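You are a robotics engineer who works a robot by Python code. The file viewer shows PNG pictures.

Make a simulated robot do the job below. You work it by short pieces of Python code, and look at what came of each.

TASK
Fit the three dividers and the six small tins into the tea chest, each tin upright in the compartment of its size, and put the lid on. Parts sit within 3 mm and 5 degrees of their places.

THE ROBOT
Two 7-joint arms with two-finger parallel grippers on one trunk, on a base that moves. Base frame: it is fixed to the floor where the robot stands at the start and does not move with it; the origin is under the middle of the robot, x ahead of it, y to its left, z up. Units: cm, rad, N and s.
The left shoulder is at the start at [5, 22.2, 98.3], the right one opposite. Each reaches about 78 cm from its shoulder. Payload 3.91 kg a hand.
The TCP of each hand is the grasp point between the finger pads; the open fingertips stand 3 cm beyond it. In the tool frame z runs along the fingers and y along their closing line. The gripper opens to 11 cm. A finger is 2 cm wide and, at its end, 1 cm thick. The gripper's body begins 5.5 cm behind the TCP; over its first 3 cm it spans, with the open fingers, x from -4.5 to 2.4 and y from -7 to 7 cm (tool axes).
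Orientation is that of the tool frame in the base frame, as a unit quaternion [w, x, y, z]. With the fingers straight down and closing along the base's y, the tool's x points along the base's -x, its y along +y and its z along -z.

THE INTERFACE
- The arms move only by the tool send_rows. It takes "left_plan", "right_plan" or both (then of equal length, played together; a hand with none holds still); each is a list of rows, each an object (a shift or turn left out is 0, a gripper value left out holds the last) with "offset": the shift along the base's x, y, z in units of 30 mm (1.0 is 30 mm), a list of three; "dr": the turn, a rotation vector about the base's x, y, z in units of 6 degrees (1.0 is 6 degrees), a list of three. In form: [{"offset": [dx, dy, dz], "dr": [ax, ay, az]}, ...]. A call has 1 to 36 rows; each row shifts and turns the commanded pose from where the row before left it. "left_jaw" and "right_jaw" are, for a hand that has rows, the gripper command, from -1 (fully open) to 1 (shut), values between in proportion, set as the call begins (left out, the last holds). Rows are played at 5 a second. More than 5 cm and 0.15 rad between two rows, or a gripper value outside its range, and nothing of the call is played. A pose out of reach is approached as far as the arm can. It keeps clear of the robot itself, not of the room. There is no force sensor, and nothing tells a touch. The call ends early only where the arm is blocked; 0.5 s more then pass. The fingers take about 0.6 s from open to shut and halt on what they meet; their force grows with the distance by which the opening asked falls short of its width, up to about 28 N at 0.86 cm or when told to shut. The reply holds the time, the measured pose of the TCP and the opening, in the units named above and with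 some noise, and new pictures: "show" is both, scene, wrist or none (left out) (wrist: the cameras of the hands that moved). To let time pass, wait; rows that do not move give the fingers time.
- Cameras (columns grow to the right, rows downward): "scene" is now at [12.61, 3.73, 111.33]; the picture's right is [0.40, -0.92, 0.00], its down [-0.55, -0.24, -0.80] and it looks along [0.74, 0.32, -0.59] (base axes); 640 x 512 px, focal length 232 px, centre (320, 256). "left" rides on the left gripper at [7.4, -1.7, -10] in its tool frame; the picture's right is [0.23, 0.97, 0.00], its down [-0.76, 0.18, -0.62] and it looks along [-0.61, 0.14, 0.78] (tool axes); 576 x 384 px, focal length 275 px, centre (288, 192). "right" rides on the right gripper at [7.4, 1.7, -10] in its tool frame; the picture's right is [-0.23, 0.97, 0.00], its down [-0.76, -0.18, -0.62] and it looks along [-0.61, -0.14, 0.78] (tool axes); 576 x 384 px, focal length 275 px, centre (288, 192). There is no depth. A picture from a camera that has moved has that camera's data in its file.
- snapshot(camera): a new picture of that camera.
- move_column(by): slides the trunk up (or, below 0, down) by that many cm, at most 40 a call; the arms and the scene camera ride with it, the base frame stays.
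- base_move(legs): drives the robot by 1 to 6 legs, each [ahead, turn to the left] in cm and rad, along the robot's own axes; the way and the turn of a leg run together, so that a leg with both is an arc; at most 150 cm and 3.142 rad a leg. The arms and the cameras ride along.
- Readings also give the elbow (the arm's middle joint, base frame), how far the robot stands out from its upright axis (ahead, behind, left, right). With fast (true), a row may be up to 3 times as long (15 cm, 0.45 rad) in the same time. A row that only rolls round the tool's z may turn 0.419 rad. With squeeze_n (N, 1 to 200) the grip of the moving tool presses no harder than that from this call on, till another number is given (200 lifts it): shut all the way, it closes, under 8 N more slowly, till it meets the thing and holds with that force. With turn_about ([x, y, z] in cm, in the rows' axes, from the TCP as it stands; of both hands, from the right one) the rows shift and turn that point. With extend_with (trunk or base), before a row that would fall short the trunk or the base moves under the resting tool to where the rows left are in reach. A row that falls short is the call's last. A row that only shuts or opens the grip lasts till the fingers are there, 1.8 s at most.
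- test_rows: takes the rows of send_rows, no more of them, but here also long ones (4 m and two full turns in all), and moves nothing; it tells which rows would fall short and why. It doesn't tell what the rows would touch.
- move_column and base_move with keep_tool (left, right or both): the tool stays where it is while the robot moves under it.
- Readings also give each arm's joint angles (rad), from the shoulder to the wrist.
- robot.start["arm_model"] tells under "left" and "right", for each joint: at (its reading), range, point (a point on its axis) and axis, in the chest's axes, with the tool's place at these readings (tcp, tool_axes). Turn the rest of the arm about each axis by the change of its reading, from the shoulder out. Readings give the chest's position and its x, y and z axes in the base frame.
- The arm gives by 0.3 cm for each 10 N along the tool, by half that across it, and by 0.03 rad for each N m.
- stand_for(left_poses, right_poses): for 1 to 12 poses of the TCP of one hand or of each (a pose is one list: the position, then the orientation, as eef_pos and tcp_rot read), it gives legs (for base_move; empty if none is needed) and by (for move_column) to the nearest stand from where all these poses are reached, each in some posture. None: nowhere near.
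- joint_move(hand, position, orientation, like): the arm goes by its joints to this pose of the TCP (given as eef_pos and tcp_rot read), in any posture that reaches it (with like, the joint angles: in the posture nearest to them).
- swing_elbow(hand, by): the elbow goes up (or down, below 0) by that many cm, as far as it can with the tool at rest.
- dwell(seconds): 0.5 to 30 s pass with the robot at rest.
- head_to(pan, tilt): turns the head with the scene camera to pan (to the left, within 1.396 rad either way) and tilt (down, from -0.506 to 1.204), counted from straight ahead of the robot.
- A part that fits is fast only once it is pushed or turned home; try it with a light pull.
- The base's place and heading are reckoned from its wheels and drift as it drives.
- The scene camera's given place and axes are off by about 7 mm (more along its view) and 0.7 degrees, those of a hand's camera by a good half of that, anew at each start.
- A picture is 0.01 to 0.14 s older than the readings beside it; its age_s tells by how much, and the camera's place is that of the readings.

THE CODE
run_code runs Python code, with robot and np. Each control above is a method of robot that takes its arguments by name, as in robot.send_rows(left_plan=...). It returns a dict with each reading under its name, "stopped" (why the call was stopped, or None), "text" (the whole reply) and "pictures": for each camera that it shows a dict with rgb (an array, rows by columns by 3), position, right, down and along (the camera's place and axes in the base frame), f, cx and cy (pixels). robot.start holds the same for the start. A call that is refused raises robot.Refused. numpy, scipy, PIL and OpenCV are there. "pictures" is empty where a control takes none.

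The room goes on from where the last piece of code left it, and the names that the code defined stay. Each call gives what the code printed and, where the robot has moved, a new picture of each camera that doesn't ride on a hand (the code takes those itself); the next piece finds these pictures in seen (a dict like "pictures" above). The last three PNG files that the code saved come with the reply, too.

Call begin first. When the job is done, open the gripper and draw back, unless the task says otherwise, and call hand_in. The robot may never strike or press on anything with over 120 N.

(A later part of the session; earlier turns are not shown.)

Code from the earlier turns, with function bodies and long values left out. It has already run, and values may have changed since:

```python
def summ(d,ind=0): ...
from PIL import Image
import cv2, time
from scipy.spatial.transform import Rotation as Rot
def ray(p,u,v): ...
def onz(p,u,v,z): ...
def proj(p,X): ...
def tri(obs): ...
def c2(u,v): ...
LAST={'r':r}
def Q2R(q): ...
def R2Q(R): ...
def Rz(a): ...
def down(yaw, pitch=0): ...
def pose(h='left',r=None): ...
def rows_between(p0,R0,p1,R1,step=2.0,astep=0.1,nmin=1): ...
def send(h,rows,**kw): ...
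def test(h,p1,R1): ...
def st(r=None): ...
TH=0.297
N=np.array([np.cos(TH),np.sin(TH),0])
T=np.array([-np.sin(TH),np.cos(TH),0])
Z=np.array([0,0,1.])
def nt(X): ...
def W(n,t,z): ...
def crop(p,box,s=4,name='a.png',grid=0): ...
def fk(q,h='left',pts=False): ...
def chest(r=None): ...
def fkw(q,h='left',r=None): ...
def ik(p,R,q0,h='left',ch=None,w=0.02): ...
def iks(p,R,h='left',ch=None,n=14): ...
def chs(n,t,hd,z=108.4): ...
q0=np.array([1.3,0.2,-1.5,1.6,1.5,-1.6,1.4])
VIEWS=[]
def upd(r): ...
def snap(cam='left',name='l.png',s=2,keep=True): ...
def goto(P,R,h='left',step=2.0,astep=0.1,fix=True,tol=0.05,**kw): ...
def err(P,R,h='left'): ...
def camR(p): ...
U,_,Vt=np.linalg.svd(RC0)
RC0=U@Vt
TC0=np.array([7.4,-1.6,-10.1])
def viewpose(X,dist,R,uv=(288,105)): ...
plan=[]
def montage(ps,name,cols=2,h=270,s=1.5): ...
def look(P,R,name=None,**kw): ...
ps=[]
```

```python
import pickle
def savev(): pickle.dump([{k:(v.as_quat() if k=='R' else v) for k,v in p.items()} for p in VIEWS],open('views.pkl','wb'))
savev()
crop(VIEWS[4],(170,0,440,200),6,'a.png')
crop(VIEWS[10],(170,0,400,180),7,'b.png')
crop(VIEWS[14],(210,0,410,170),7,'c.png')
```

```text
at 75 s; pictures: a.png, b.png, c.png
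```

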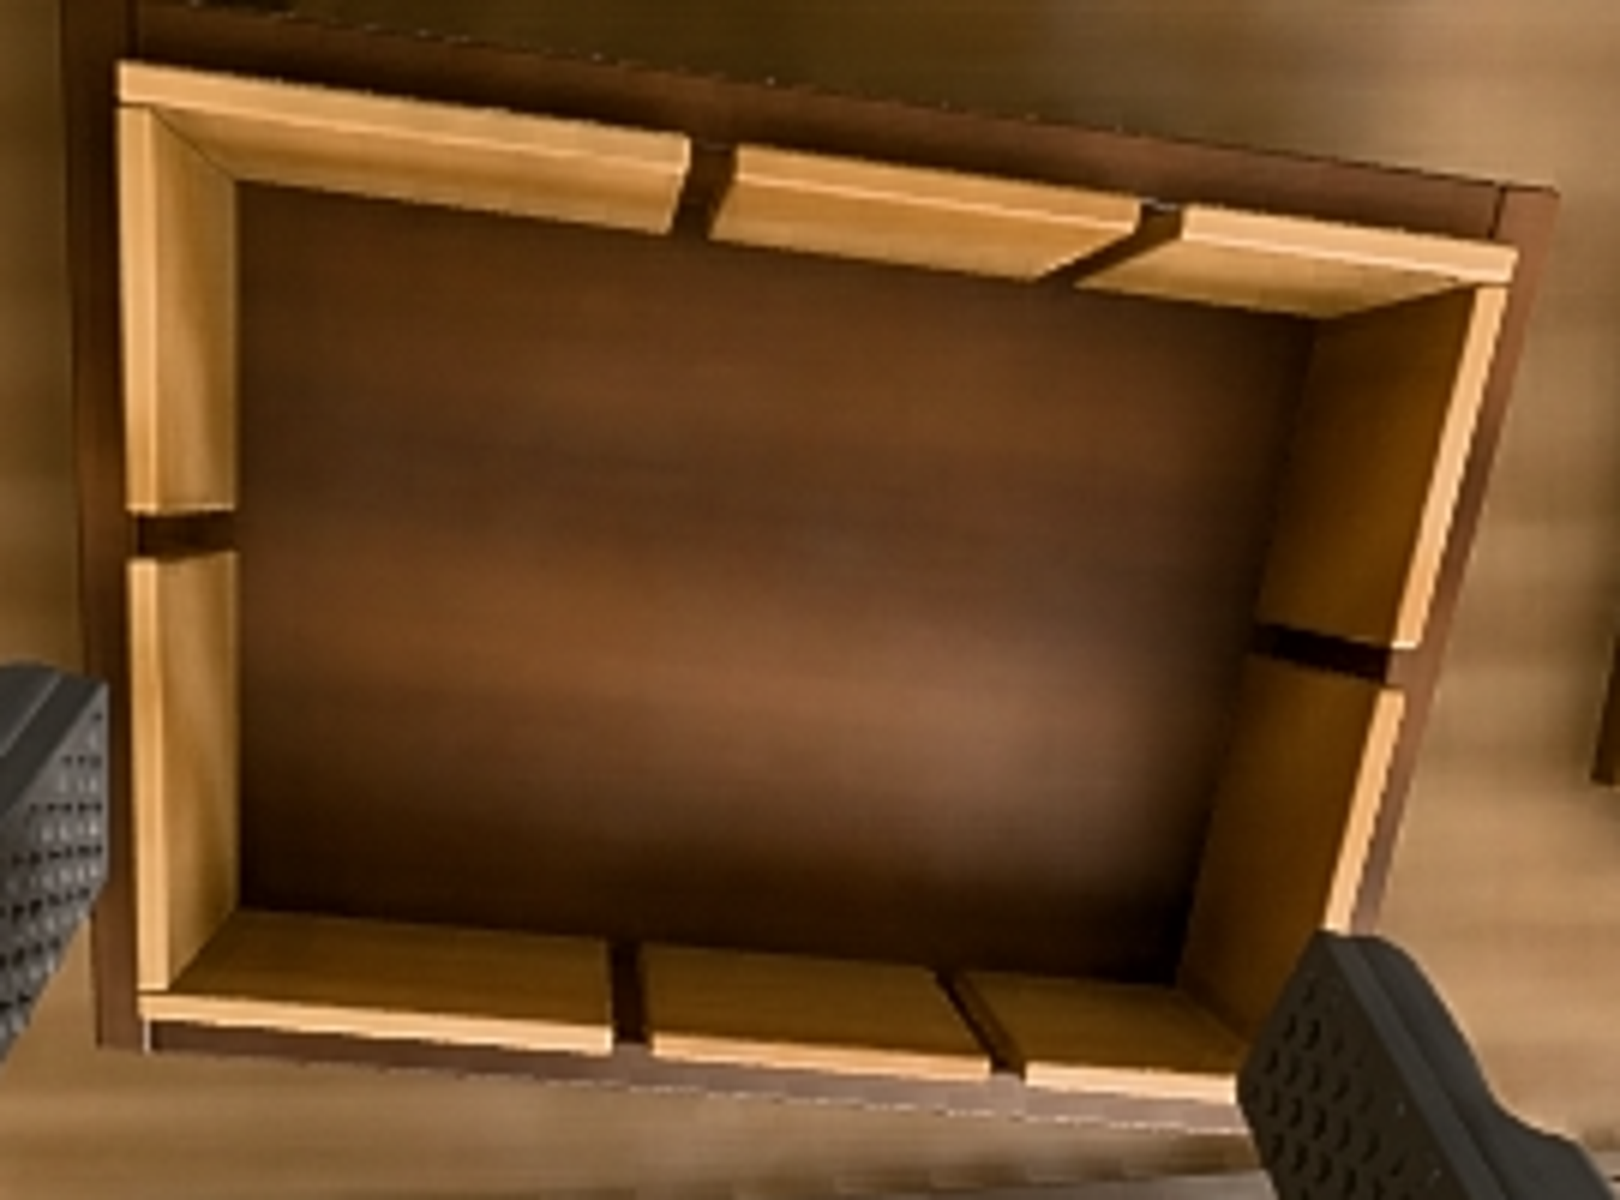

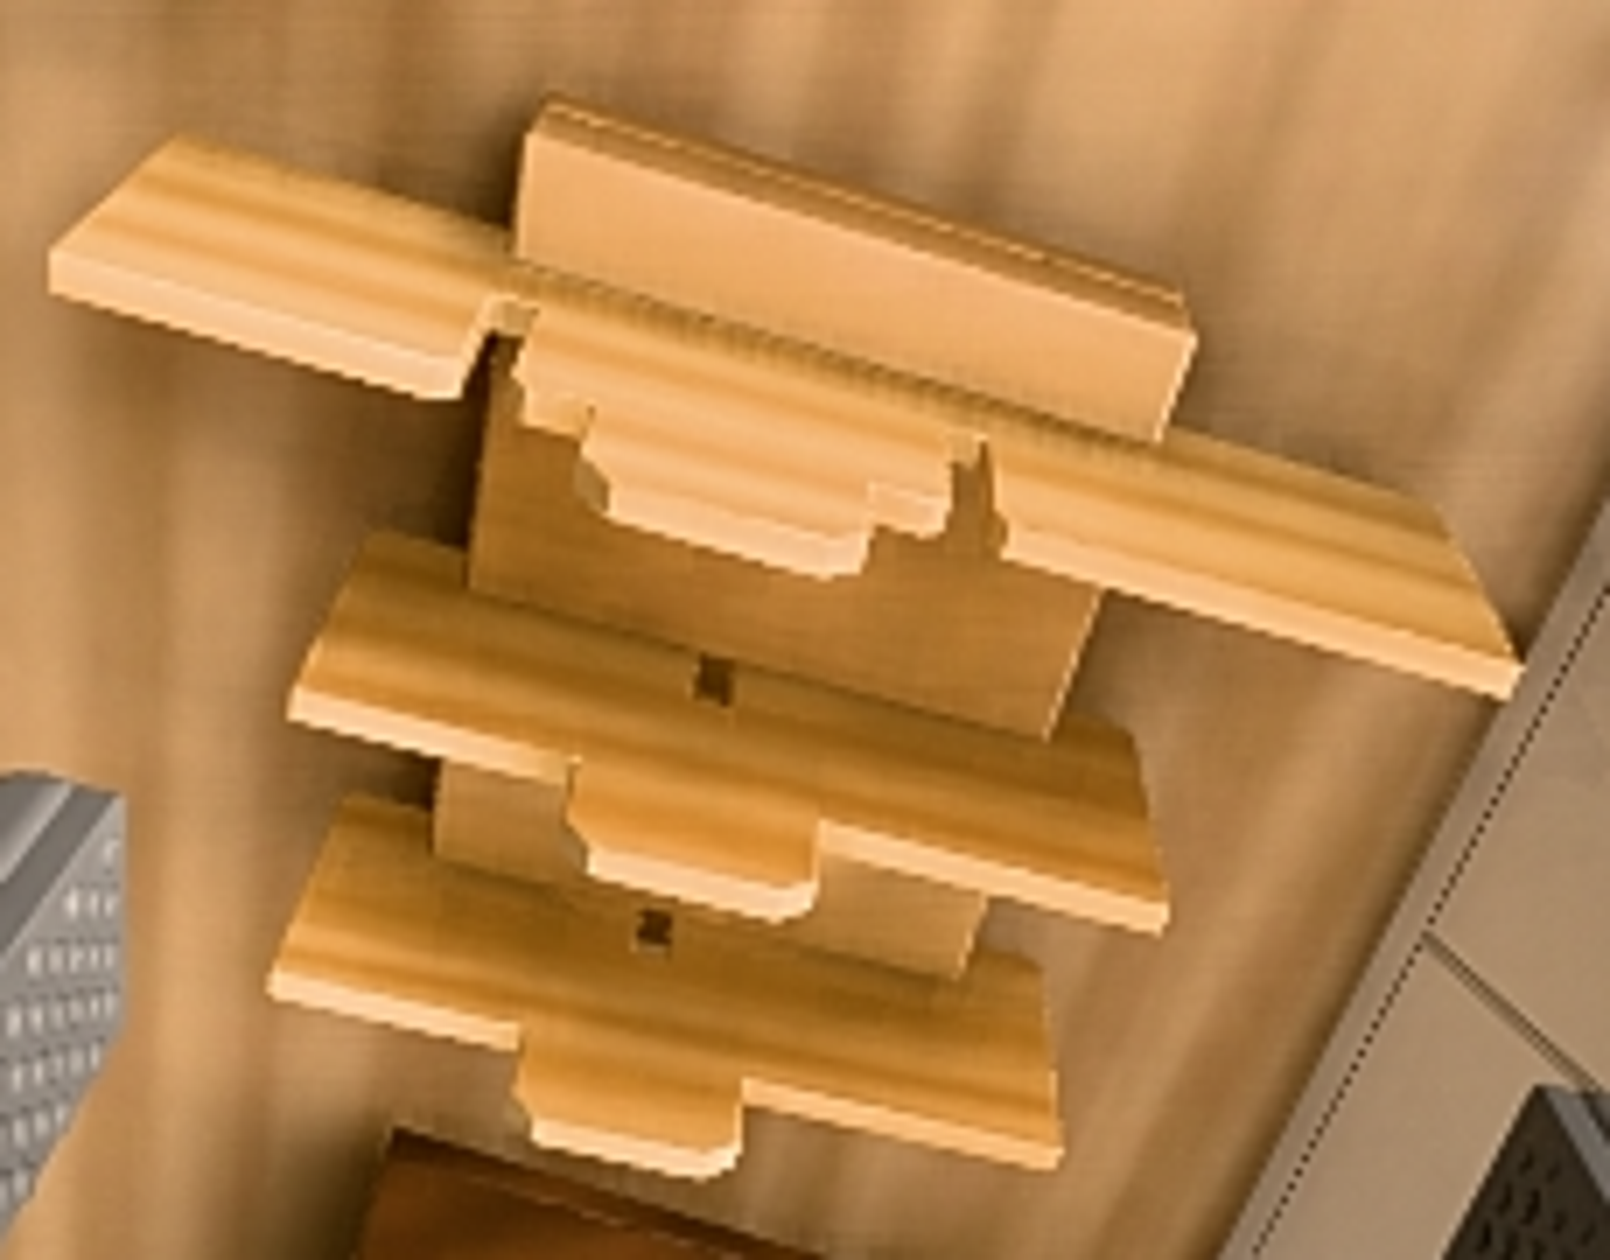

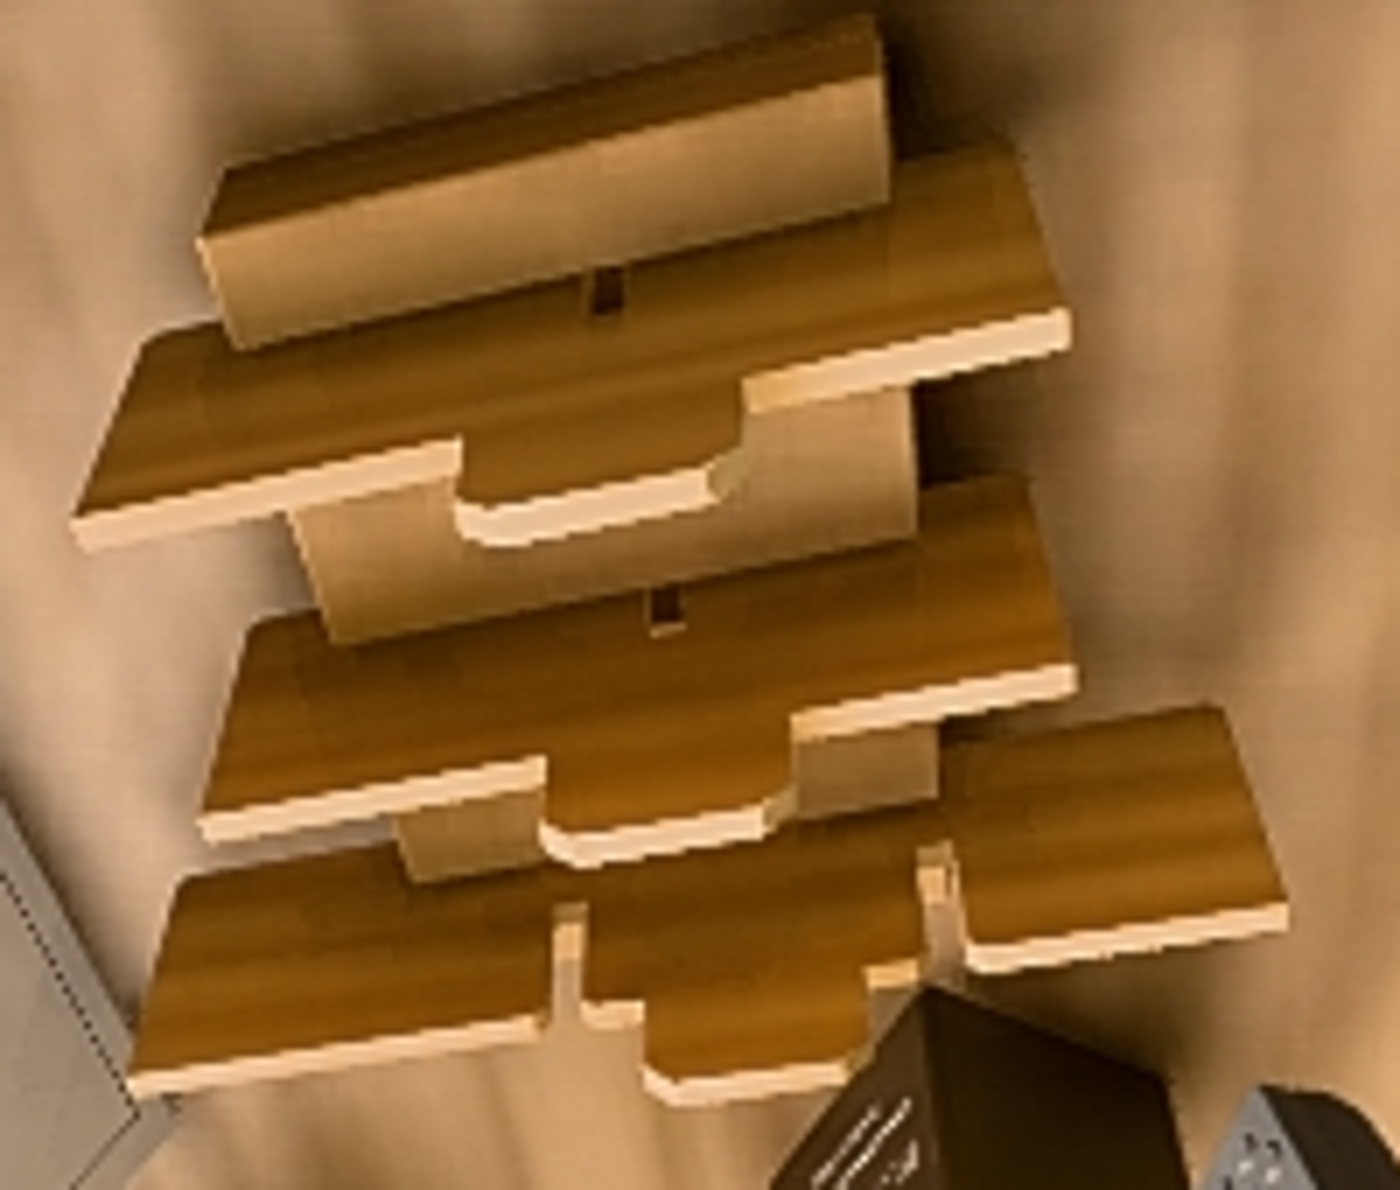

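```python
V=VIEWS
def T3(*obs):
    X,e=tri([(V[i],u,v) for i,u,v in obs]); print(nt(X),e); return nt(X)
a=T3((4,189.8,10.2),(3,213.3,1.3),(6,204,168),(8,274,198))
b=T3((4,422.8,40.8),(3,416.7,95.3),(8,168,48.7))
c=T3((4,193.3,169.2),(6,311.3,198.7),(8,375.3,161.3))
d=T3((3,351.3,190.7),(6,416.7,28),(2,294.7,204.7))
print(np.linalg.norm(a-b),np.linalg.norm(a-c),np.arctan2(*(c-a)[1::-1]))
zt=np.mean([a[2],b[2],c[2],d[2]])
for u,v in [(690,135),(739,146),(1140,200),(1184,207),(128,514),(130,561),(155,108),(1557,188),(100,1046)]: print(nt(onz(V[4],170+u/6,v/6,zt)))
def c10(u,v): return (10,170+u/7,v/7)
def c14(u,v): return (14,210+u/7,v/7)
print('long')
T3(c10(49,252),c14(1288,928));T3(c10(1524,664),c14(134,1094));T3(c10(610,484),c14(845,1082));T3(c10(832,545),c14(680,1105));
print('mid');T3(c10(290,686),c14(1076,690));T3(c10(1168,905),c14(207,841));T3(c10(590,848),c14(765,832))
print('right');T3(c10(270,972),c14(1071,344));T3(c10(1062,1146),c14(84,552));T3(c10(533,1117),c14(712,500))
```

```text
[ 65.07 -25.56  81.49] [[1.9, 2.3], [-1.3, -1.2], [0.2, -1.2], [-0.0, 1.5]]
[67.33 -9.89 82.06] [[1.4, 2.6], [-0.5, -1.8], [-0.5, 1.1]]
[ 75.67 -27.15  81.4 ] [[0.2, -0.6], [-0.1, 1.0], [0.0, -0.9]]
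[ 77.95 -11.07  81.33] [[-2.2, 0.4], [-3.8, -3.7], [-1.0, 2.1]]
15.839186184506715 10.719283877426381 -0.14929530315194017
[ 65.79 -19.47  81.57]
[ 65.91 -18.92  81.57]
[ 66.55 -14.3   81.57]
[ 66.63 -13.78  81.57]
[ 69.52 -26.28  81.57]
[ 70.04 -26.34  81.57]
[ 65.4  -25.32  81.57]
[66.54 -9.37 81.57]
[ 76.07 -27.71  81.57]
long
[63.17  5.91 81.62] [[-1.4, -0.3], [-1.0, -0.1]]
[78.99  5.62 81.54] [[-0.6, -0.3], [-0.5, 0.2]]
[68.9   5.77 83.4 ] [[-1.3, -0.4], [-1.0, 0.1]]
[71.06  5.74 83.4 ] [[-1.7, -0.6], [-1.3, 0.2]]
mid
[65.64  1.96 81.56] [[-1.2, -0.3], [-1.2, 0.0]]
[76.3   1.77 81.54] [[-0.4, -0.2], [-0.4, 0.1]]
[69.3   1.86 83.37] [[-1.2, -0.4], [-1.2, 0.1]]
right
[65.56 -1.97 81.59] [[-1.3, -0.3], [-1.6, 0.2]]
[76.24 -2.12 81.52] [[-0.4, -0.2], [-0.6, 0.2]]
[69.19 -2.03 83.32] [[-1.0, -0.3], [-1.2, 0.2]]
at 75 s; pictures: none, as the robot has not moved
```

```python
from scipy import ndimage as ndi
RT=np.array([N,T,Z]).T   # table frame -> base frame ; all model work is in the table frame (n,t,z)
def rod(v): return cv2.Rodrigues(np.asarray(v,float))[0]
def box(x0,x1,y0,y1,z0,z1): return np.array([[min(x0,x1),min(y0,y1),min(z0,z1)],[max(x0,x1),max(y0,y1),max(z0,z1)]])
_E=[(0,1),(2,3),(4,5),(6,7),(0,2),(1,3),(4,6),(5,7),(0,4),(1,5),(2,6),(3,7)]
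_C=np.array([[i>>2&1,i>>1&1,i&1] for i in range(8)]); _EI=np.array(_E)
def bedges(B):
    B=np.asarray(B); C=np.stack([B[:,_C[:,k],k] for k in range(3)],-1)
    return C[:,_EI].reshape(-1,2,3)
def prism_edges(poly,h):  # polygon in (x,z), thickness 2h along y
    P=np.array(poly,float);n=len(P);Q=np.roll(P,-1,0);E=[]
    for s in(-h,h): E.append(np.stack([np.c_[P[:,0],np.full(n,s),P[:,1]],np.c_[Q[:,0],np.full(n,s),Q[:,1]]],1))
    return np.concatenate(E)
class Obj:
    def __init__(s,R,t,B,E=None):
        s.R=R;s.t=np.array(t,float);s.B=np.array(B);s.E=bedges(s.B) if E is None else E
    def edges(s): return s.E@s.R.T+s.t
    def hit(s,C,X,eps=0.02):
        if len(s.B)==0: return np.zeros(len(X),bool)
        c=s.R.T@(C-s.t);d=(X-s.t)@s.R-c; d=np.where(np.abs(d)<1e-9,1e-9,d)
        lo=(s.B[None,:,0]+eps-c)/d[:,None];hi=(s.B[None,:,1]-eps-c)/d[:,None]
        tn=np.minimum(lo,hi).max(2);tf=np.maximum(lo,hi).min(2)
        return ((tn<tf)&(tn<1)&(tf>0)).any(1)
def chest_model(P):
    hx,hy,tl,z1,z0,tw,zw,zb,y1,y2,x1,ws=[P['c_'+k] for k in 'hx hy tl z1 z0 tw zw zb y1 y2 x1 ws'.split()]
    B=[]
    for s in(-1,1):
        for a,b in[(-hy,y1-ws/2),(y1+ws/2,y2-ws/2),(y2+ws/2,hy)]: B.append(box(s*hx,s*(hx-tl),a,b,z0,z1))
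        for a,b in[(-hx+tl,x1-ws/2),(x1+ws/2,hx-tl)]: B.append(box(a,b,s*hy,s*(hy-tl),z0,z1))
    E=bedges(B)
    for s in(-1,1):
        B.append(box(s*hx,s*(hx+tw),-hy-tw,hy+tw,zb,zw));B.append(box(-hx-tw,hx+tw,s*hy,s*(hy+tw),zb,zw))
    B.append(box(-hx-tw,hx+tw,-hy-tw,hy+tw,zb,z0))
    E=np.concatenate([E,bedges([box(-hx-tw,hx+tw,-hy-tw,hy+tw,zb,zw)])])
    return Obj(rod([0,0,P['c_yaw']]),[P['c_n'],P['c_t'],P['c_z']],B,E)
def div_shape(P,kind):
    H,th,tw,tH,ch,nw,nd=[P['d_'+k] for k in 'H th tw tH ch nw nd'.split()]; h=th/2
    if kind=='L':
        L,a,b,tc=P['L_L'],P['L_a'],P['L_b'],P['L_tc']; c=0.15
        poly=[(-L,0),(L,0),(L,H),(b+nw/2+c,H),(b+nw/2,H-c),(b+nw/2,nd),(b-nw/2,nd),(b-nw/2,H-c),(b-nw/2-c,H),(tc+tw,H),(tc+tw,tH-ch),(tc+tw-ch,tH),(tc-tw+ch,tH),(tc-tw,tH-ch),(tc-tw,H),(a+nw/2+c,H),(a+nw/2,H-c),(a+nw/2,nd),(a-nw/2,nd),(a-nw/2,H-c),(a-nw/2-c,H),(-L,H)]
        B=[box(-L,L,-h,h,0,nd),box(-L,a-nw/2,-h,h,0,H),box(a+nw/2,b-nw/2,-h,h,0,H),box(b+nw/2,L,-h,h,0,H),box(tc-tw,tc+tw,-h,h,0,tH-ch),box(tc-tw+ch,tc+tw-ch,-h,h,0,tH)]
    else:
        L,a,tc,nd=P['S_L'],P['S_a'],P['S_tc'],P['S_nd']; c=0.15
        poly=[(-L,0),(a-nw/2-c,0),(a-nw/2,c),(a-nw/2,nd),(a+nw/2,nd),(a+nw/2,c),(a+nw/2+c,0),(L,0),(L,H),(tc+tw,H),(tc+tw,tH-ch),(tc+tw-ch,tH),(tc-tw+ch,tH),(tc-tw,tH-ch),(tc-tw,H),(-L,H)]
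        B=[box(-L,L,-h,h,nd,H),box(-L,a-nw/2,-h,h,0,H),box(a+nw/2,L,-h,h,0,H),box(tc-tw,tc+tw,-h,h,nd,tH-ch),box(tc-tw+ch,tc+tw-ch,-h,h,nd,tH)]
    return B,prism_edges(poly,h)
def div_model(P,nm,kind):
    B,E=div_shape(P,kind)
    return Obj(rod([0,0,P[nm+'_yaw']])@rod([P[nm+'_rx'],P[nm+'_ry'],0]),[P[nm+'_n'],P[nm+'_t'],P[nm+'_z']],B,E)
def rack_model(P):
    hx,hy,h=P['r_hx'],P['r_hy'],P['r_h'];s=P['r_s'];g=0.27
    B=[box(-hx,hx,-hy,-s-g,0,h),box(-hx,hx,-s+g,-g,0,h),box(-hx,hx,g,s-g,0,h),box(-hx,hx,s+g,hy,0,h)]
    return Obj(rod([0,0,P['r_yaw']]),[P['r_n'],P['r_t'],P['r_z']],B,bedges([box(-hx,hx,-hy,hy,0,h)]))
def tool_T(p,src='cam'):
    if src=='cam':
        R=camR(p)@RC0.T; t=np.array(p['position'])-R@TC0
    else: R=p['R'].as_matrix(); t=p['tcp']
    return RT.T@R,RT.T@t
def view_T(P,p):
    R,t=tool_T(p,p.get('src','cam')); k='v%d_'%p['id']
    if k+'x' in P:
        t=t+[P[k+'x'],P[k+'y'],P[k+'z']]; R=rod([P[k+'a'],P[k+'b'],P[k+'c']])@R
    return R,t
def cam_T(P,p):
    R,t=view_T(P,p)
    return R@rod([P['k_a'],P['k_b'],P['k_c']])@RC0, t+R@(TC0+[P['k_x'],P['k_y'],P['k_z']])
def pj(P,RCt,X):
    Y=(X-RCt[1])@RCt[0]; xy=Y[...,:2]/np.maximum(Y[...,2:],1e-3)
    xy=xy*(1+P['k_k1']*(xy**2).sum(-1,keepdims=True))
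    return xy*P['k_f']+[P['k_cx'],P['k_cy']]
def hand_obj(P,p,m=0.12):
    R,t=view_T(P,p); w=p['grip']/2
    B=[box(-1-m,1+m,s*(w-m),s*(w+1+m),-6,3+m) for s in(-1,1)]+[box(-1-m,1+m,s*(w-m),s*(w+1.6+m),-6,0.9) for s in(-1,1)]+[box(-4.5,2.6,-9,9,-14,-5.0)]
    return Obj(R,t,B,np.zeros((0,2,3)))
def visible(P,p,objs,X,hand=True):
    RCt=cam_T(P,p);uv=pj(P,RCt,X)
    ok=(uv[:,0]>4)&(uv[:,0]<572)&(uv[:,1]>4)&(uv[:,1]<380)&(((X-RCt[1])@RCt[0])[:,2]>1)
    for o in list(objs)+([hand_obj(P,p)] if hand else []): ok&=~o.hit(RCt[1],X)
    return ok,uv
def samples(P,p,objs,sp=2.5,margin=1.5,hand=True):
    E=np.concatenate([o.edges() for o in objs]);RCt=cam_T(P,p);U=pj(P,RCt,E)
    L=np.clip(np.linalg.norm(U[:,1]-U[:,0],axis=1),0,600);ei=[];ss=[]
    for i in np.where(L>2*margin+0.5)[0]:
        n=max(1,int((L[i]-2*margin)/sp)); s=(margin+(np.arange(n)+.5)/n*(L[i]-2*margin))/L[i]; ei+= [i]*n; ss+=list(s)
    ei=np.array(ei);ss=np.array(ss);X=E[ei,0]+ss[:,None]*(E[ei,1]-E[ei,0])
    ok,uv=visible(P,p,objs,X,hand); d=U[ei,1]-U[ei,0];d/=np.linalg.norm(d,axis=1)[:,None]
    return ei[ok],ss[ok],uv[ok],d[ok]
def overlay(P,p,objs,boxx=(0,0,576,300),s=3,name='a.png',meas=None,hand=True):
    im=np.array(crop(p,boxx,s,None)); ei,ss,uv,d=samples(P,p,objs,sp=4/s,margin=0,hand=hand)
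    for u,v in (uv-boxx[:2])*s:
        if 0<=u<im.shape[1] and 0<=v<im.shape[0]: cv2.circle(im,(int(u*16-8),int(v*16-8)),12,(0,255,255),-1,shift=4)
    if meas is not None:
        for u,v in (meas-boxx[:2])*s: cv2.circle(im,(int(u),int(v)),1,(255,0,255),-1)
    im=Image.fromarray(im)
    if name: im.save(name)
    return im
PM=dict(k_x=0,k_y=0,k_z=0,k_a=0,k_b=0,k_c=0,k_f=274.7,k_cx=288,k_cy=192,k_k1=0,
 c_n=71.5,c_t=-18.45,c_z=75,c_yaw=-0.145,c_hx=5.36,c_hy=7.92,c_tl=0.4,c_z1=6.5,c_z0=0.6,c_tw=0.6,c_zw=5.7,c_zb=0,c_y1=-1.55,c_y2=3.65,c_x1=-0.55,c_ws=0.54,
 d_H=6.0,d_th=0.4,d_tw=1.5,d_tH=7.8,d_ch=0.4,d_nw=0.5,d_nd=3.0,L_L=7.9,L_a=-3.65,L_b=1.55,L_tc=-1.05,S_L=5.33,S_a=-0.55,S_tc=-0.55,S_nd=3.0,
 r_hx=4,r_hy=5.5,r_h=2.5,r_s=3.9,r_yaw=-0.017,r_n=71,r_t=1.7,r_z=75)
for nm,(n_,t_) in dict(A=(71.08,5.57),B=(70.97,1.67),C=(70.9,-2.25)).items(): PM.update({nm+'_n':n_,nm+'_t':t_,nm+'_z':75.55,nm+'_yaw':-0.017,nm+'_rx':0,nm+'_ry':0})
def scene0(P,p=None): return [chest_model(P),div_model(P,'A','L'),div_model(P,'B','S'),div_model(P,'C','S'),rack_model(P)]
overlay(PM,V[3],scene0(PM),name='a.png');overlay(PM,V[10],scene0(PM),(120,0,450,230),5,name='b.png')
```

```text
at 75 s; pictures: a.png, b.png
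```

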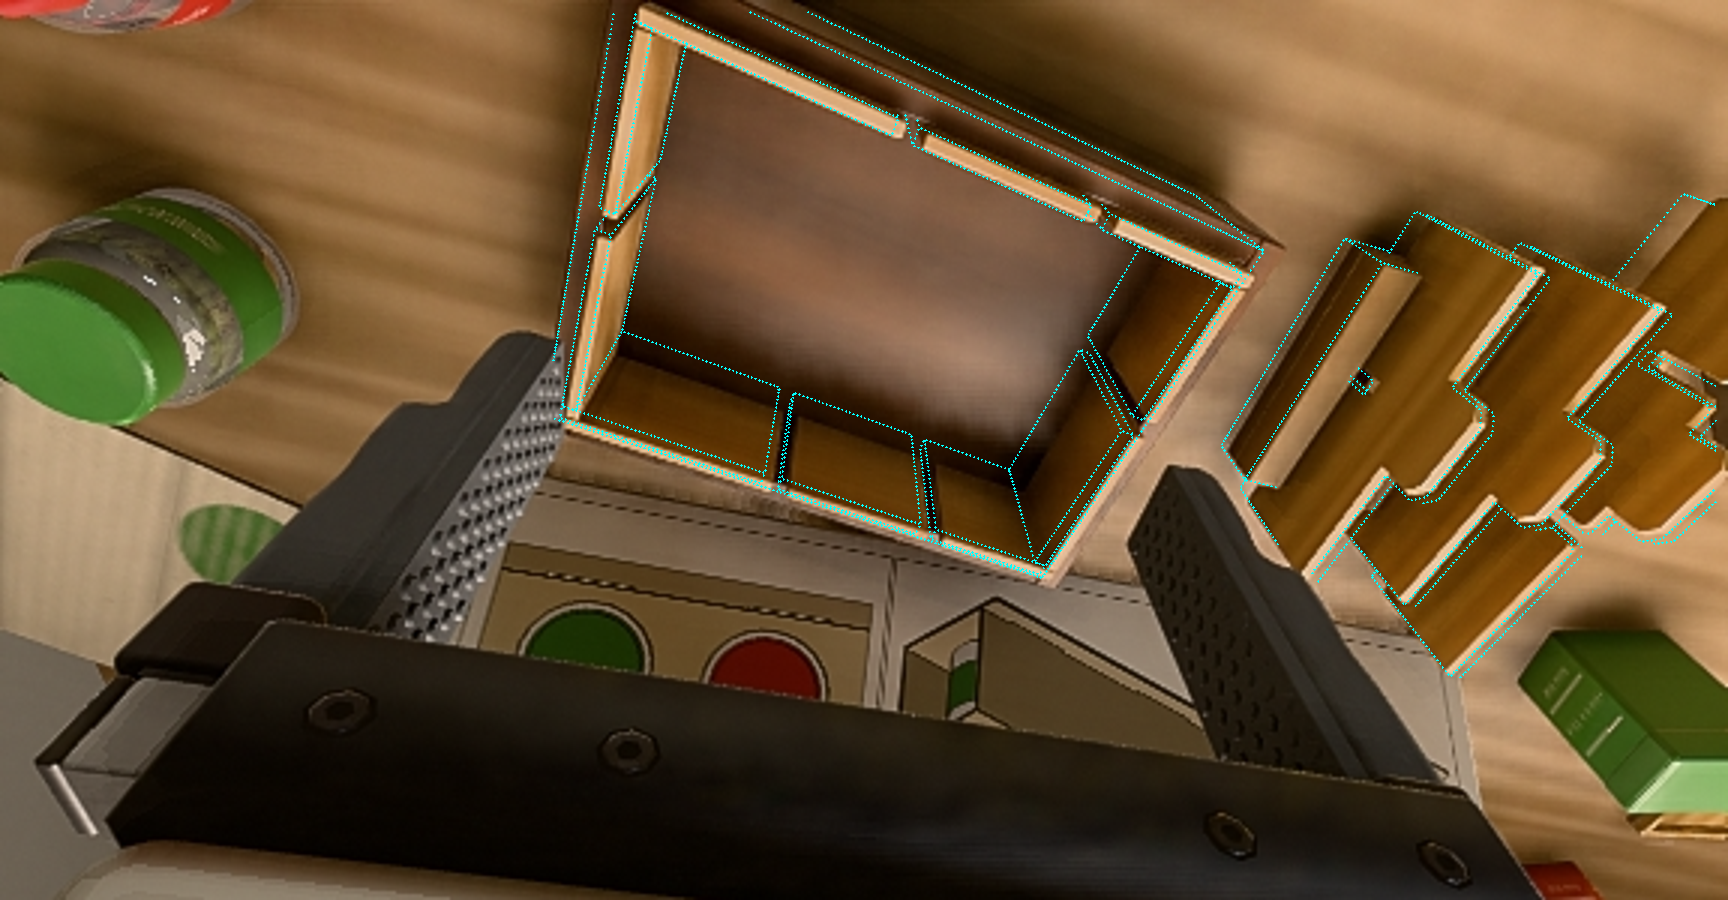

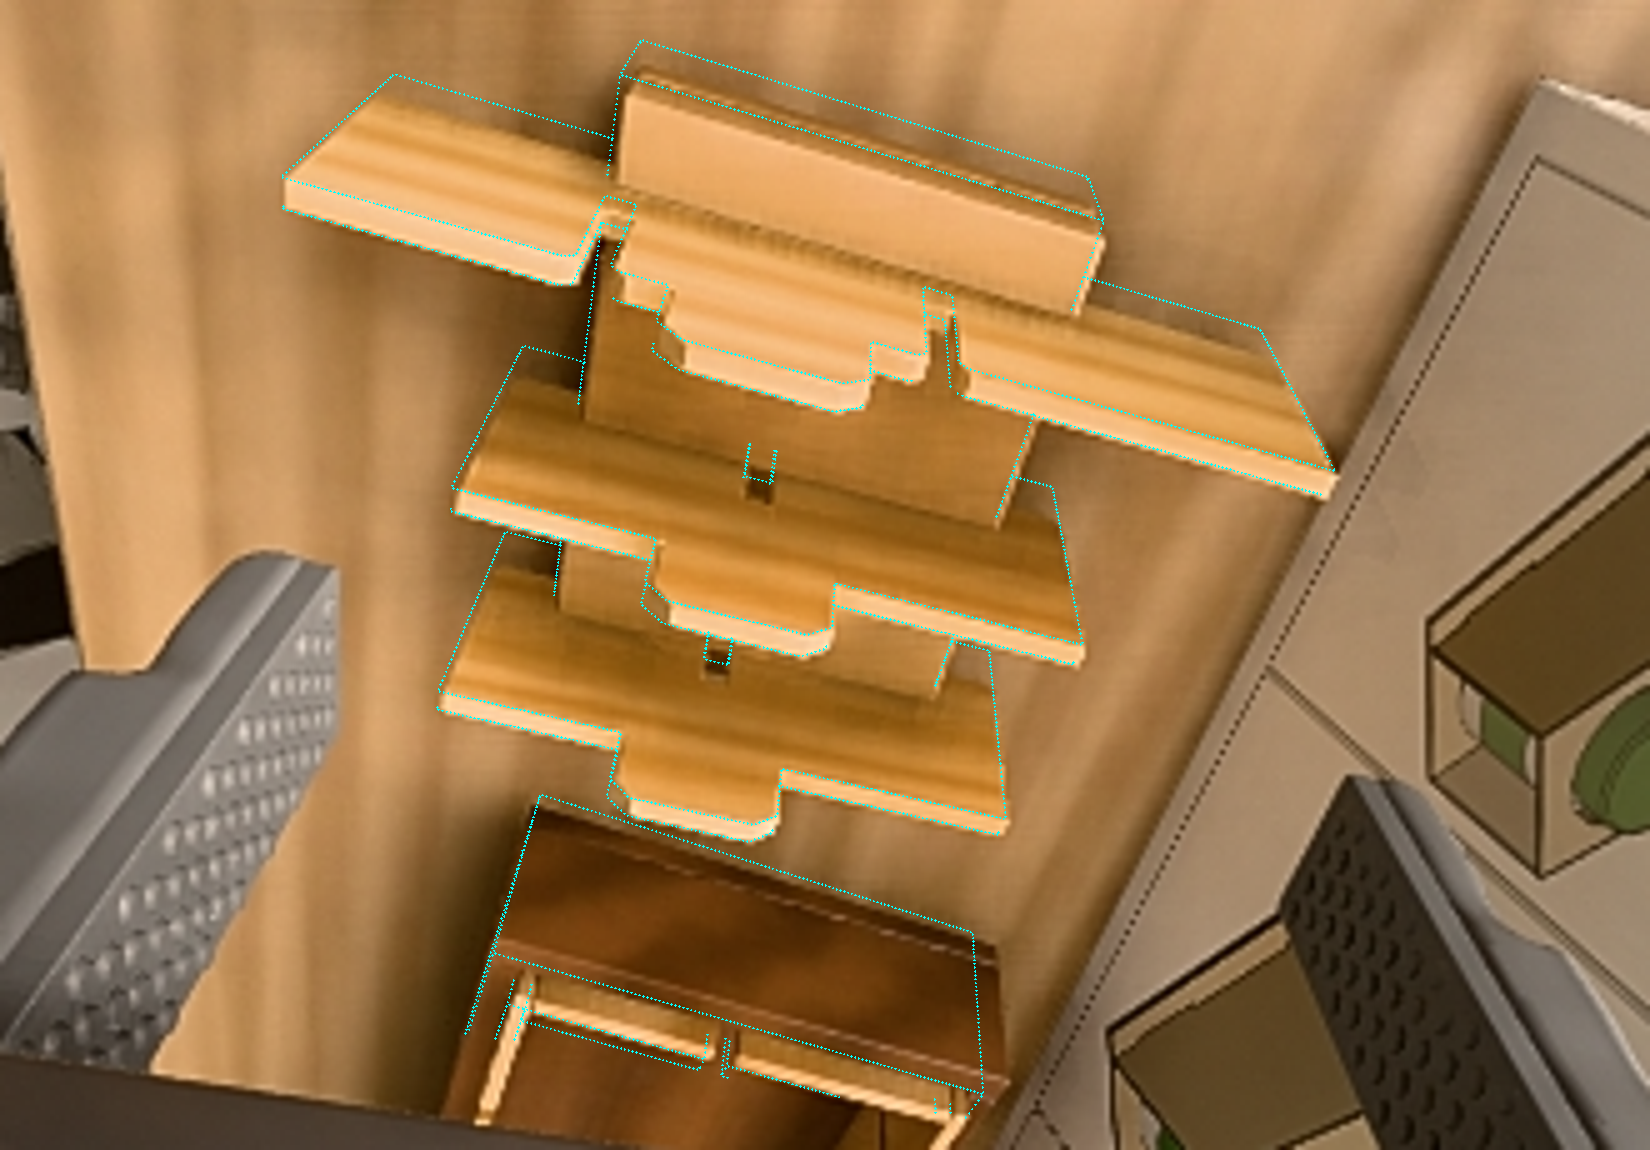

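```python
def solve(P,free,resfun,prior=None,iters=6,c=0.6,verbose=False):
    # Gauss-Newton with Cauchy weights; prior: dict name->(mean,sigma)
    P=dict(P);prior=prior or {}
    for it in range(iters):
        r0,w0=resfun(P); J=np.zeros((len(r0),len(free)))
        for j,k in enumerate(free):
            Q=dict(P);Q[k]+=1e-4; J[:,j]=(resfun(Q,k,r0)[0]-r0)/1e-4
        w=w0/(1+(r0/c)**2)
        A=J.T@(J*w[:,None]);b=-J.T@(w*r0)
        for j,k in enumerate(free):
            if k in prior: m,s=prior[k];A[j,j]+=1/s**2;b[j]+=(m-P[k])/s**2
            else: A[j,j]+=1/3**2
        dx=np.linalg.solve(A,b)
        for j,k in enumerate(free): P[k]+=dx[j]
        if np.abs(dx).max()<2e-4: break
    return P,dict(zip(free,np.sqrt(np.diag(np.linalg.inv(A))))),resfun(P)[0]
def vfree(P,ps,prior,sp=0.1,sa=0.002):
    f=[]
    for p in ps:
        for a in 'xyzabc':
            k='v%d_%s'%(p['id'],a);P.setdefault(k,0.);f.append(k);prior[k]=(0,sp if a in 'xyz' else sa)
    return f
def cpt(ex):
    code=compile(ex,'','eval')
    def f(P):
        o=rod([0,0,P['c_yaw']]);return o@np.array(eval(code,{},{k[2:]:v for k,v in P.items() if k[:2]=='c_'}))+[P['c_n'],P['c_t'],P['c_z']]
    return f
def dpt(nm,ex):
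    code=compile(ex,'','eval');kd='L_' if nm=='A' else 'S_'
    def f(P):
        d={k[2:]:v for k,v in P.items() if k[:2] in('d_',kd)};d['h']=d['th']/2;d['nd']=P['d_nd' if nm=='A' else 'S_nd']
        return rod([0,0,P[nm+'_yaw']])@np.array(eval(code,{},d))+[P[nm+'_n'],P[nm+'_t'],P[nm+'_z']]
    return f
PTS=[]
def add(i,o,s,lst,f):
    for (u,v),ex in lst: PTS.append((i,f(ex),o[0]+u/s,o[1]+v/s))
add(4,(170,0),6,[((119,61),'-hx,-hy,z1'),((1517,245),'-hx,hy,z1'),((140,1015),'hx,-hy,z1'),((238,182),'-hx+tl,-hy+tl,z0'),((1316,317),'-hx+tl,hy-tl,z0'),((240,908),'hx-tl,-hy+tl,z0'),((1176,985),'hx-tl,hy-tl,z0'),((1557,188),'-hx-tw,hy+tw,zw'),((100,1046),'hx+tw,-hy-tw,zw'),((690,135),'-hx,y1-ws/2,z1'),((739,146),'-hx,y1+ws/2,z1'),((1140,200),'-hx,y2-ws/2,z1'),((1184,207),'-hx,y2+ws/2,z1'),((128,514),'x1-ws/2,-hy,z1'),((130,561),'x1+ws/2,-hy,z1'),((611,1053),'hx,y1-ws/2,z1'),((648,1058),'hx,y1+ws/2,z1'),((1416,648),'x1-ws/2,hy,z1')],cpt)
add(3,(0,0),3,[((643,5),'-hx,-hy,z1'),((1253,281),'-hx,hy,z1'),((1056,571),'hx,hy,z1'),((563,423),'hx,-hy,z1'),((1284,246),'-hx-tw,hy+tw,zw'),((619,359),'hx-tl,-hy+tl,z0'),((1015,487),'hx-tl,hy-tl,z0')],cpt)
add(10,(120,0),5,[((1008,1080),'hx+tw,hy+tw,zw'),((494,938),'-hx-tw,hy+tw,zw'),((536,808),'-hx-tw,hy+tw,zb'),((995,945),'hx+tw,hy+tw,zb'),((526,995),'-hx,hy,z1'),((960,1113),'hx,hy,z1')],cpt)
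add(6,(0,0),1,[((204,168),'-hx,-hy,z1'),((311.3,198.7),'hx,-hy,z1'),((416.7,28),'hx,hy,z1')],cpt)
add(8,(0,0),1,[((274,198),'-hx,-hy,z1'),((168,48.7),'-hx,hy,z1'),((375.3,161.3),'hx,-hy,z1')],cpt)
add(2,(0,0),1.5,[((442,307),'hx,hy,z1'),((270,119),'hx,-hy,z1')],cpt)
add(5,(864/-1.5,405/-1.5),1.5,[((1117,548),'-hx,-hy,z1'),((1228,698),'hx,-hy,z1'),((1481,598),'hx,hy,z1')],cpt)
add(7,(864/-1.5,810/-1.5),1.5,[((1193,1093),'-hx,-hy,z1'),((1378,1105),'hx,-hy,z1')],cpt)
add(10,(170,0),7,[((49,252),'-L,h,H'),((1524,664),'L,h,H'),((178,132),'-L,h,0'),((1430,500),'L,h,0'),((487,297),'a-nw/2,h,nd'),((538,308),'a+nw/2,h,nd'),((950,428),'b-nw/2,h,nd'),((988,436),'b+nw/2,h,nd'),((610,484),'tc-tw+ch,h,tH'),((832,545),'tc+tw-ch,h,tH'),((870,484),'tc+tw,h,H')],lambda e:dpt('A',e))
add(14,(210,0),7,[((1288,903),'-L,-h,H'),((127,1075),'L,-h,H'),((1220,700),'-L,-h,0'),((178,878),'L,-h,0'),((845,1082),'tc-tw+ch,h,tH'),((680,1105),'tc+tw-ch,h,tH')],lambda e:dpt('A',e))
add(10,(170,0),7,[((290,686),'-L,h,H'),((1168,905),'L,h,H'),((372,528),'-L,h,0'),((1135,728),'L,h,0'),((820,822),'tc+tw,h,H'),((590,848),'tc-tw+ch,h,tH'),((733,707),'a+nw/2,h,nd')],lambda e:dpt('B',e))
add(14,(210,0),7,[((1076,662),'-L,-h,H'),((198,820),'L,-h,H'),((1028,474),'-L,-h,0'),((248,625),'L,-h,0'),((546,756),'tc+tw,-h,H'),((792,715),'tc-tw,-h,H')],lambda e:dpt('B',e))
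add(10,(170,0),7,[((270,972),'-L,h,H'),((1062,1146),'L,h,H'),((345,795),'-L,h,0'),((1040,958),'L,h,0')],lambda e:dpt('C',e))
add(14,(210,0),7,[((1070,308),'-L,-h,H'),((70,520),'L,-h,H'),((1012,138),'-L,-h,0'),((145,338),'L,-h,0'),((624,314),'a-nw/2,-h,nd')],lambda e:dpt('C',e))
def res_pts(P,k=None,r0=None):
    cams={i:cam_T(P,V[i]) for i in set(x[0] for x in PTS)}
    r=np.concatenate([pj(P,cams[i],f(P))-[u,v] for i,f,u,v in PTS]);return r,np.full(len(r),1/0.5**2)
prior={'k_x':(0,.4),'k_y':(0,.4),'k_z':(0,.4),'k_a':(0,.008),'k_b':(0,.008),'k_c':(0,.008)}
KF=list(prior)
P1=dict(PM)
free=KF+['c_'+k for k in 'n t z yaw hx hy z1 z0 tw zw y1 y2 x1 ws'.split()]+'d_H d_tw d_tH d_nd L_L L_a L_b L_tc S_L S_a S_tc S_nd'.split()+[a+'_'+k for a in 'ABC' for k in 'n t z yaw'.split()]
free+=vfree(P1,[V[i] for i in set(x[0] for x in PTS)],prior)
P1,sd,res=solve(P1,free,res_pts,prior,iters=10,c=1.5)
def show(P,sd,pre=None):
    print(', '.join('%s=%.3f(%.3f)'%(k,P[k],sd[k]) for k in sd if (k[0]!='v' if pre is None else k.startswith(pre))))
show(P1,sd);print(np.sqrt(np.mean(res**2)),np.abs(res).max())
```

```text
k_x=0.208(0.097), k_y=-0.197(0.076), k_z=-0.254(0.283), k_a=-0.008(0.002), k_b=-0.007(0.003), k_c=0.008(0.004), c_n=71.458(0.046), c_t=-18.372(0.047), c_z=76.435(0.241), c_yaw=-0.144(0.004), c_hx=5.383(0.036), c_hy=7.998(0.053), c_z1=5.390(0.087), c_z0=0.843(0.103), c_tw=0.785(0.019), c_zw=4.573(0.089), c_y1=-1.524(0.027), c_y2=3.683(0.039), c_x1=-0.568(0.024), c_ws=0.533(0.025), d_H=4.605(0.070), d_tw=1.490(0.020), d_tH=6.409(0.099), d_nd=2.310(0.082), L_L=7.912(0.095), L_a=-3.689(0.055), L_b=1.562(0.040), L_tc=-1.089(0.028), S_L=5.332(0.064), S_a=-0.562(0.033), S_tc=-0.606(0.027), S_nd=2.401(0.083), A_n=71.021(0.079), A_t=5.510(0.094), A_z=77.261(0.253), A_yaw=-0.030(0.004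), B_n=70.901(0.068), B_t=1.598(0.075), B_z=77.296(0.252), B_yaw=-0.030(0.005), C_n=70.788(0.058), C_t=-2.345(0.081), C_z=77.295(0.252), C_yaw=-0.028(0.005)
0.6679421503263405 4.132744422522933
at 75 s; pictures: none, as the robot has not moved
```

```python
def measure(P,p,objs,rng=2.5,thr=6,hand=True,sp=2.5):
    ei,ss,uv,d=samples(P,p,objs,sp=sp,hand=hand)
    if len(ei)==0: return None
    nrm=np.c_[-d[:,1],d[:,0]]
    if 'f32' not in p: p['f32']=ndi.gaussian_filter(p['rgb'].astype(np.float32),(0.5,0.5,0))
    offs=np.arange(-rng-1.0,rng+1.01,0.25);al=np.array([-1,0,1.])
    G=uv[:,None,None]+offs[None,:,None,None]*nrm[:,None,None]+al[None,None,:,None]*d[:,None,None]-0.5
    G=G.reshape(len(ei),-1,2).astype(np.float32)
    I=cv2.remap(p['f32'],G[...,0],G[...,1],cv2.INTER_CUBIC,borderMode=cv2.BORDER_REPLICATE).reshape(len(ei),len(offs),3,3).mean(2)
    g=np.linalg.norm(I[:,4:]-I[:,:-4],axis=2)/np.sqrt(3); o=offs[2:-2]
    pk=np.zeros_like(g,bool);pk[:,1:-1]=(g[:,1:-1]>=g[:,:-2])&(g[:,1:-1]>g[:,2:])
    sc=np.where(pk&(np.abs(o)<=rng),g*np.exp(-0.5*(o/(0.8*rng))**2),0);j=np.clip(sc.argmax(1),1,len(o)-2);a=np.arange(len(ei))
    gm,g0,gp=g[a,j-1],g[a,j],g[a,j+1]; off=o[j]+0.25*0.5*(gm-gp)/np.minimum(gm-2*g0+gp,-1e-6)
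    ok=(sc.max(1)>0)&(g0>thr)
    # drop samples that have a different, parallel, visible edge close by
    from scipy.spatial import cKDTree
    e2,s2,uv2,d2=samples(P,p,objs,sp=1.0,margin=0,hand=hand); tr=cKDTree(uv2)
    for i,nb in enumerate(tr.query_ball_point(uv,2.4)):
        nb=np.array(nb,int)
        if len(nb):
            dn=np.abs((uv2[nb]-uv[i])@nrm[i]); par=np.abs(d2[nb]@d[i])>0.85
            if ((dn>0.35)&par&(e2[nb]!=ei[i])).any(): ok[i]=False
    return dict(p=p,ei=ei[ok],ss=ss[ok],m=(uv+off[:,None]*nrm)[ok],n=nrm[ok],g=g0[ok],n0=len(ei))
def edgefit(P,ps,model,free,prior,rngs=(3,2,1.5),thr=6,hand=True,sig=0.6,verbose=True):
    for rng in rngs:
        MS=[m for m in (measure(P,p,model(P,p),rng,thr,hand) for p in ps) if m is not None and len(m['ei'])]
        idx=np.cumsum([0]+[len(m['ei']) for m in MS]); wt=np.concatenate([np.minimum(m['g']/25,1) for m in MS])/sig**2
        perview=getattr(model,'perview',False)
        def one(Q,m,E):
            if E is None: E=np.concatenate([o.edges() for o in model(Q,m['p'])])
            X=E[m['ei'],0]+m['ss'][:,None]*(E[m['ei'],1]-E[m['ei'],0])
            return ((pj(Q,cam_T(Q,m['p']),X)-m['m'])*m['n']).sum(1)
        def rf(Q,k=None,r0=None):
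            E=None if perview else np.concatenate([o.edges() for o in model(Q,None)])
            if k and k[0]=='v' and k[1].isdigit():
                r=r0.copy();vid=int(k[1:].split('_')[0])
                for i,m in enumerate(MS):
                    if m['p']['id']==vid: r[idx[i]:idx[i+1]]=one(Q,m,E)
                return r,wt
            return np.concatenate([one(Q,m,E) for m in MS]),wt
        P,sd,res=solve(P,free,rf,prior,iters=4,c=max(0.35,rng/4))
        if verbose: print('rng',rng,'n',len(res),'of',sum(m['n0'] for m in MS),'med|r| %.3f'%np.median(np.abs(res)),'inl %.2f'%np.mean(np.abs(res)<0.6))
    return P,sd,MS
P2=dict(P1,r_z=76.4,r_h=2.4,r_hy=5.3,r_t=1.6,r_n=70.95,r_yaw=-0.03,d_ch=0.4)
def sceneNR(P,p=None):
    o=scene0(P); o[-1].E=o[-1].E[:0]; return o
prior={'k_x':(0,.4),'k_y':(0,.4),'k_z':(0,.4),'k_a':(0,.008),'k_b':(0,.008),'k_c':(0,.008),'d_th':(.4,.05),'d_nw':(.5,.05)}
free=KF+['c_'+k for k in 'n t z yaw hx hy tl z1 z0 tw zw y1 y2 x1 ws'.split()]+'d_H d_th d_nw d_ch d_tw d_tH d_nd L_L L_a L_b L_tc S_L S_a S_tc S_nd'.split()+[a+'_'+k for a in 'ABC' for k in 'n t z yaw rx'.split()]
ps=V[1:15]
free+=vfree(P2,ps,prior)
t0=time.time()
P2,sd,MS=edgefit(P2,ps,sceneNR,free,prior,rngs=(3.5,3,2,1.5)); show(P2,sd);print(time.time()-t0)
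for p in ps: print(p['id'],np.array([P2['v%d_%s'%(p['id'],a)] for a in 'xyz']),np.degrees([P2['v%d_%s'%(p['id'],a)] for a in 'abc']), tool_T(p,'eef')[1]-tool_T(p,'cam')[1])
overlay(P2,V[3],scene0(P2),name='a.png');overlay(P2,V[10],scene0(P2),(120,0,450,230),5,name='b.png')
```

```text
rng 3.5 n 10433 of 12732 med|r| 0.218 inl 0.78
rng 3 n 10482 of 12814 med|r| 0.184 inl 0.85
rng 2 n 10335 of 12856 med|r| 0.145 inl 0.93
rng 1.5 n 10534 of 12834 med|r| 0.130 inl 0.95
k_x=0.236(0.040), k_y=-0.160(0.039), k_z=-0.529(0.181), k_a=-0.006(0.001), k_b=-0.001(0.001), k_c=0.013(0.002), c_n=71.448(0.038), c_t=-18.379(0.040), c_z=76.293(0.174), c_yaw=-0.149(0.002), c_hx=5.496(0.015), c_hy=8.151(0.023), c_tl=0.372(0.002), c_z1=5.513(0.024), c_z0=0.766(0.020), c_tw=0.774(0.003), c_zw=4.702(0.023), c_y1=-1.551(0.008), c_y2=3.762(0.012), c_x1=-0.606(0.006), c_ws=0.528(0.007), d_H=4.752(0.019), d_th=0.414(0.003), d_nw=0.522(0.015), d_ch=0.390(0.019), d_tw=1.492(0.009), d_tH=6.552(0.023), d_nd=2.316(0.030), L_L=8.081(0.023), L_a=-3.755(0.015), L_b=1.551(0.018), L_tc=-1.110(0.016), S_L=5.427(0.016), S_a=-0.592(0.021), S_tc=-0.598(0.010), S_nd=2.441(0.043), A_n=71.109(0.051), A_t=5.628(0.057), A_z=76.955(0.173), A_yaw=-0.035(0.002), A_rx=0.003(0.001), B_n=70.978(0.044), B_t=1.634(0.049), B_z=76.948(0.173), B_yaw=-0.034(0.002), B_rx=0.003(0.002), C_n=70.835(0.039), C_t=-2.373(0.042), C_z=76.931(0.173), C_yaw=-0.035(0.002), C_rx=0.002(0.001)
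17.96552348136902
1 [-0.06 -0.15  0.02] [-0.01 -0.06 -0.05] [ 0.04 -0.1   0.04]
2 [ 0.04 -0.02 -0.02] [ 0.07  0.05 -0.04] [-0.02  0.08  0.08]
3 [-0.1  -0.09 -0.07] [ 0.03  0.03 -0.03] [-0.04  0.03 -0.09]
4 [ 0.03  0.27 -0.06] [-0.57 -0.03  0.11] [0.04 0.25 0.02]
5 [-0.01  0.08  0.02] [ 0.01 -0.07 -0.06] [0.08 0.21 0.07]
6 [-0.03  0.01  0.01] [ 0.06 -0.04  0.05] [ 0.17  0.07 -0.02]
7 [-0.03 -0.04 -0.08] [-0.01 -0.13  0.04] [ 0.16 -0.1  -0.12]
8 [-0.03 -0.02 -0.04] [-0.04 -0.17  0.02] [ 0.14 -0.15 -0.04]
9 [0.01 0.03 0.01] [ 0.13  0.04 -0.06] [0.09 0.14 0.05]
10 [-0.01 -0.02  0.11] [ 0.11 -0.04  0.04] [-0.02 -0.12 -0.02]
11 [ 0.06  0.01 -0.04] [ 0.06  0.   -0.03] [ 0.04  0.   -0.13]
12 [ 0.07  0.02 -0.03] [ 0.06 -0.1   0.04] [ 0.04  0.11 -0.1 ]
13 [ 0.04 -0.05  0.14] [-0.   -0.05 -0.03] [-0.03 -0.05  0.16]
14 [ 0.03 -0.04  0.02] [ 0.06 -0.1   0.06] [-0.18 -0.12  0.04]
at 75 s; pictures: a.png, b.png
```

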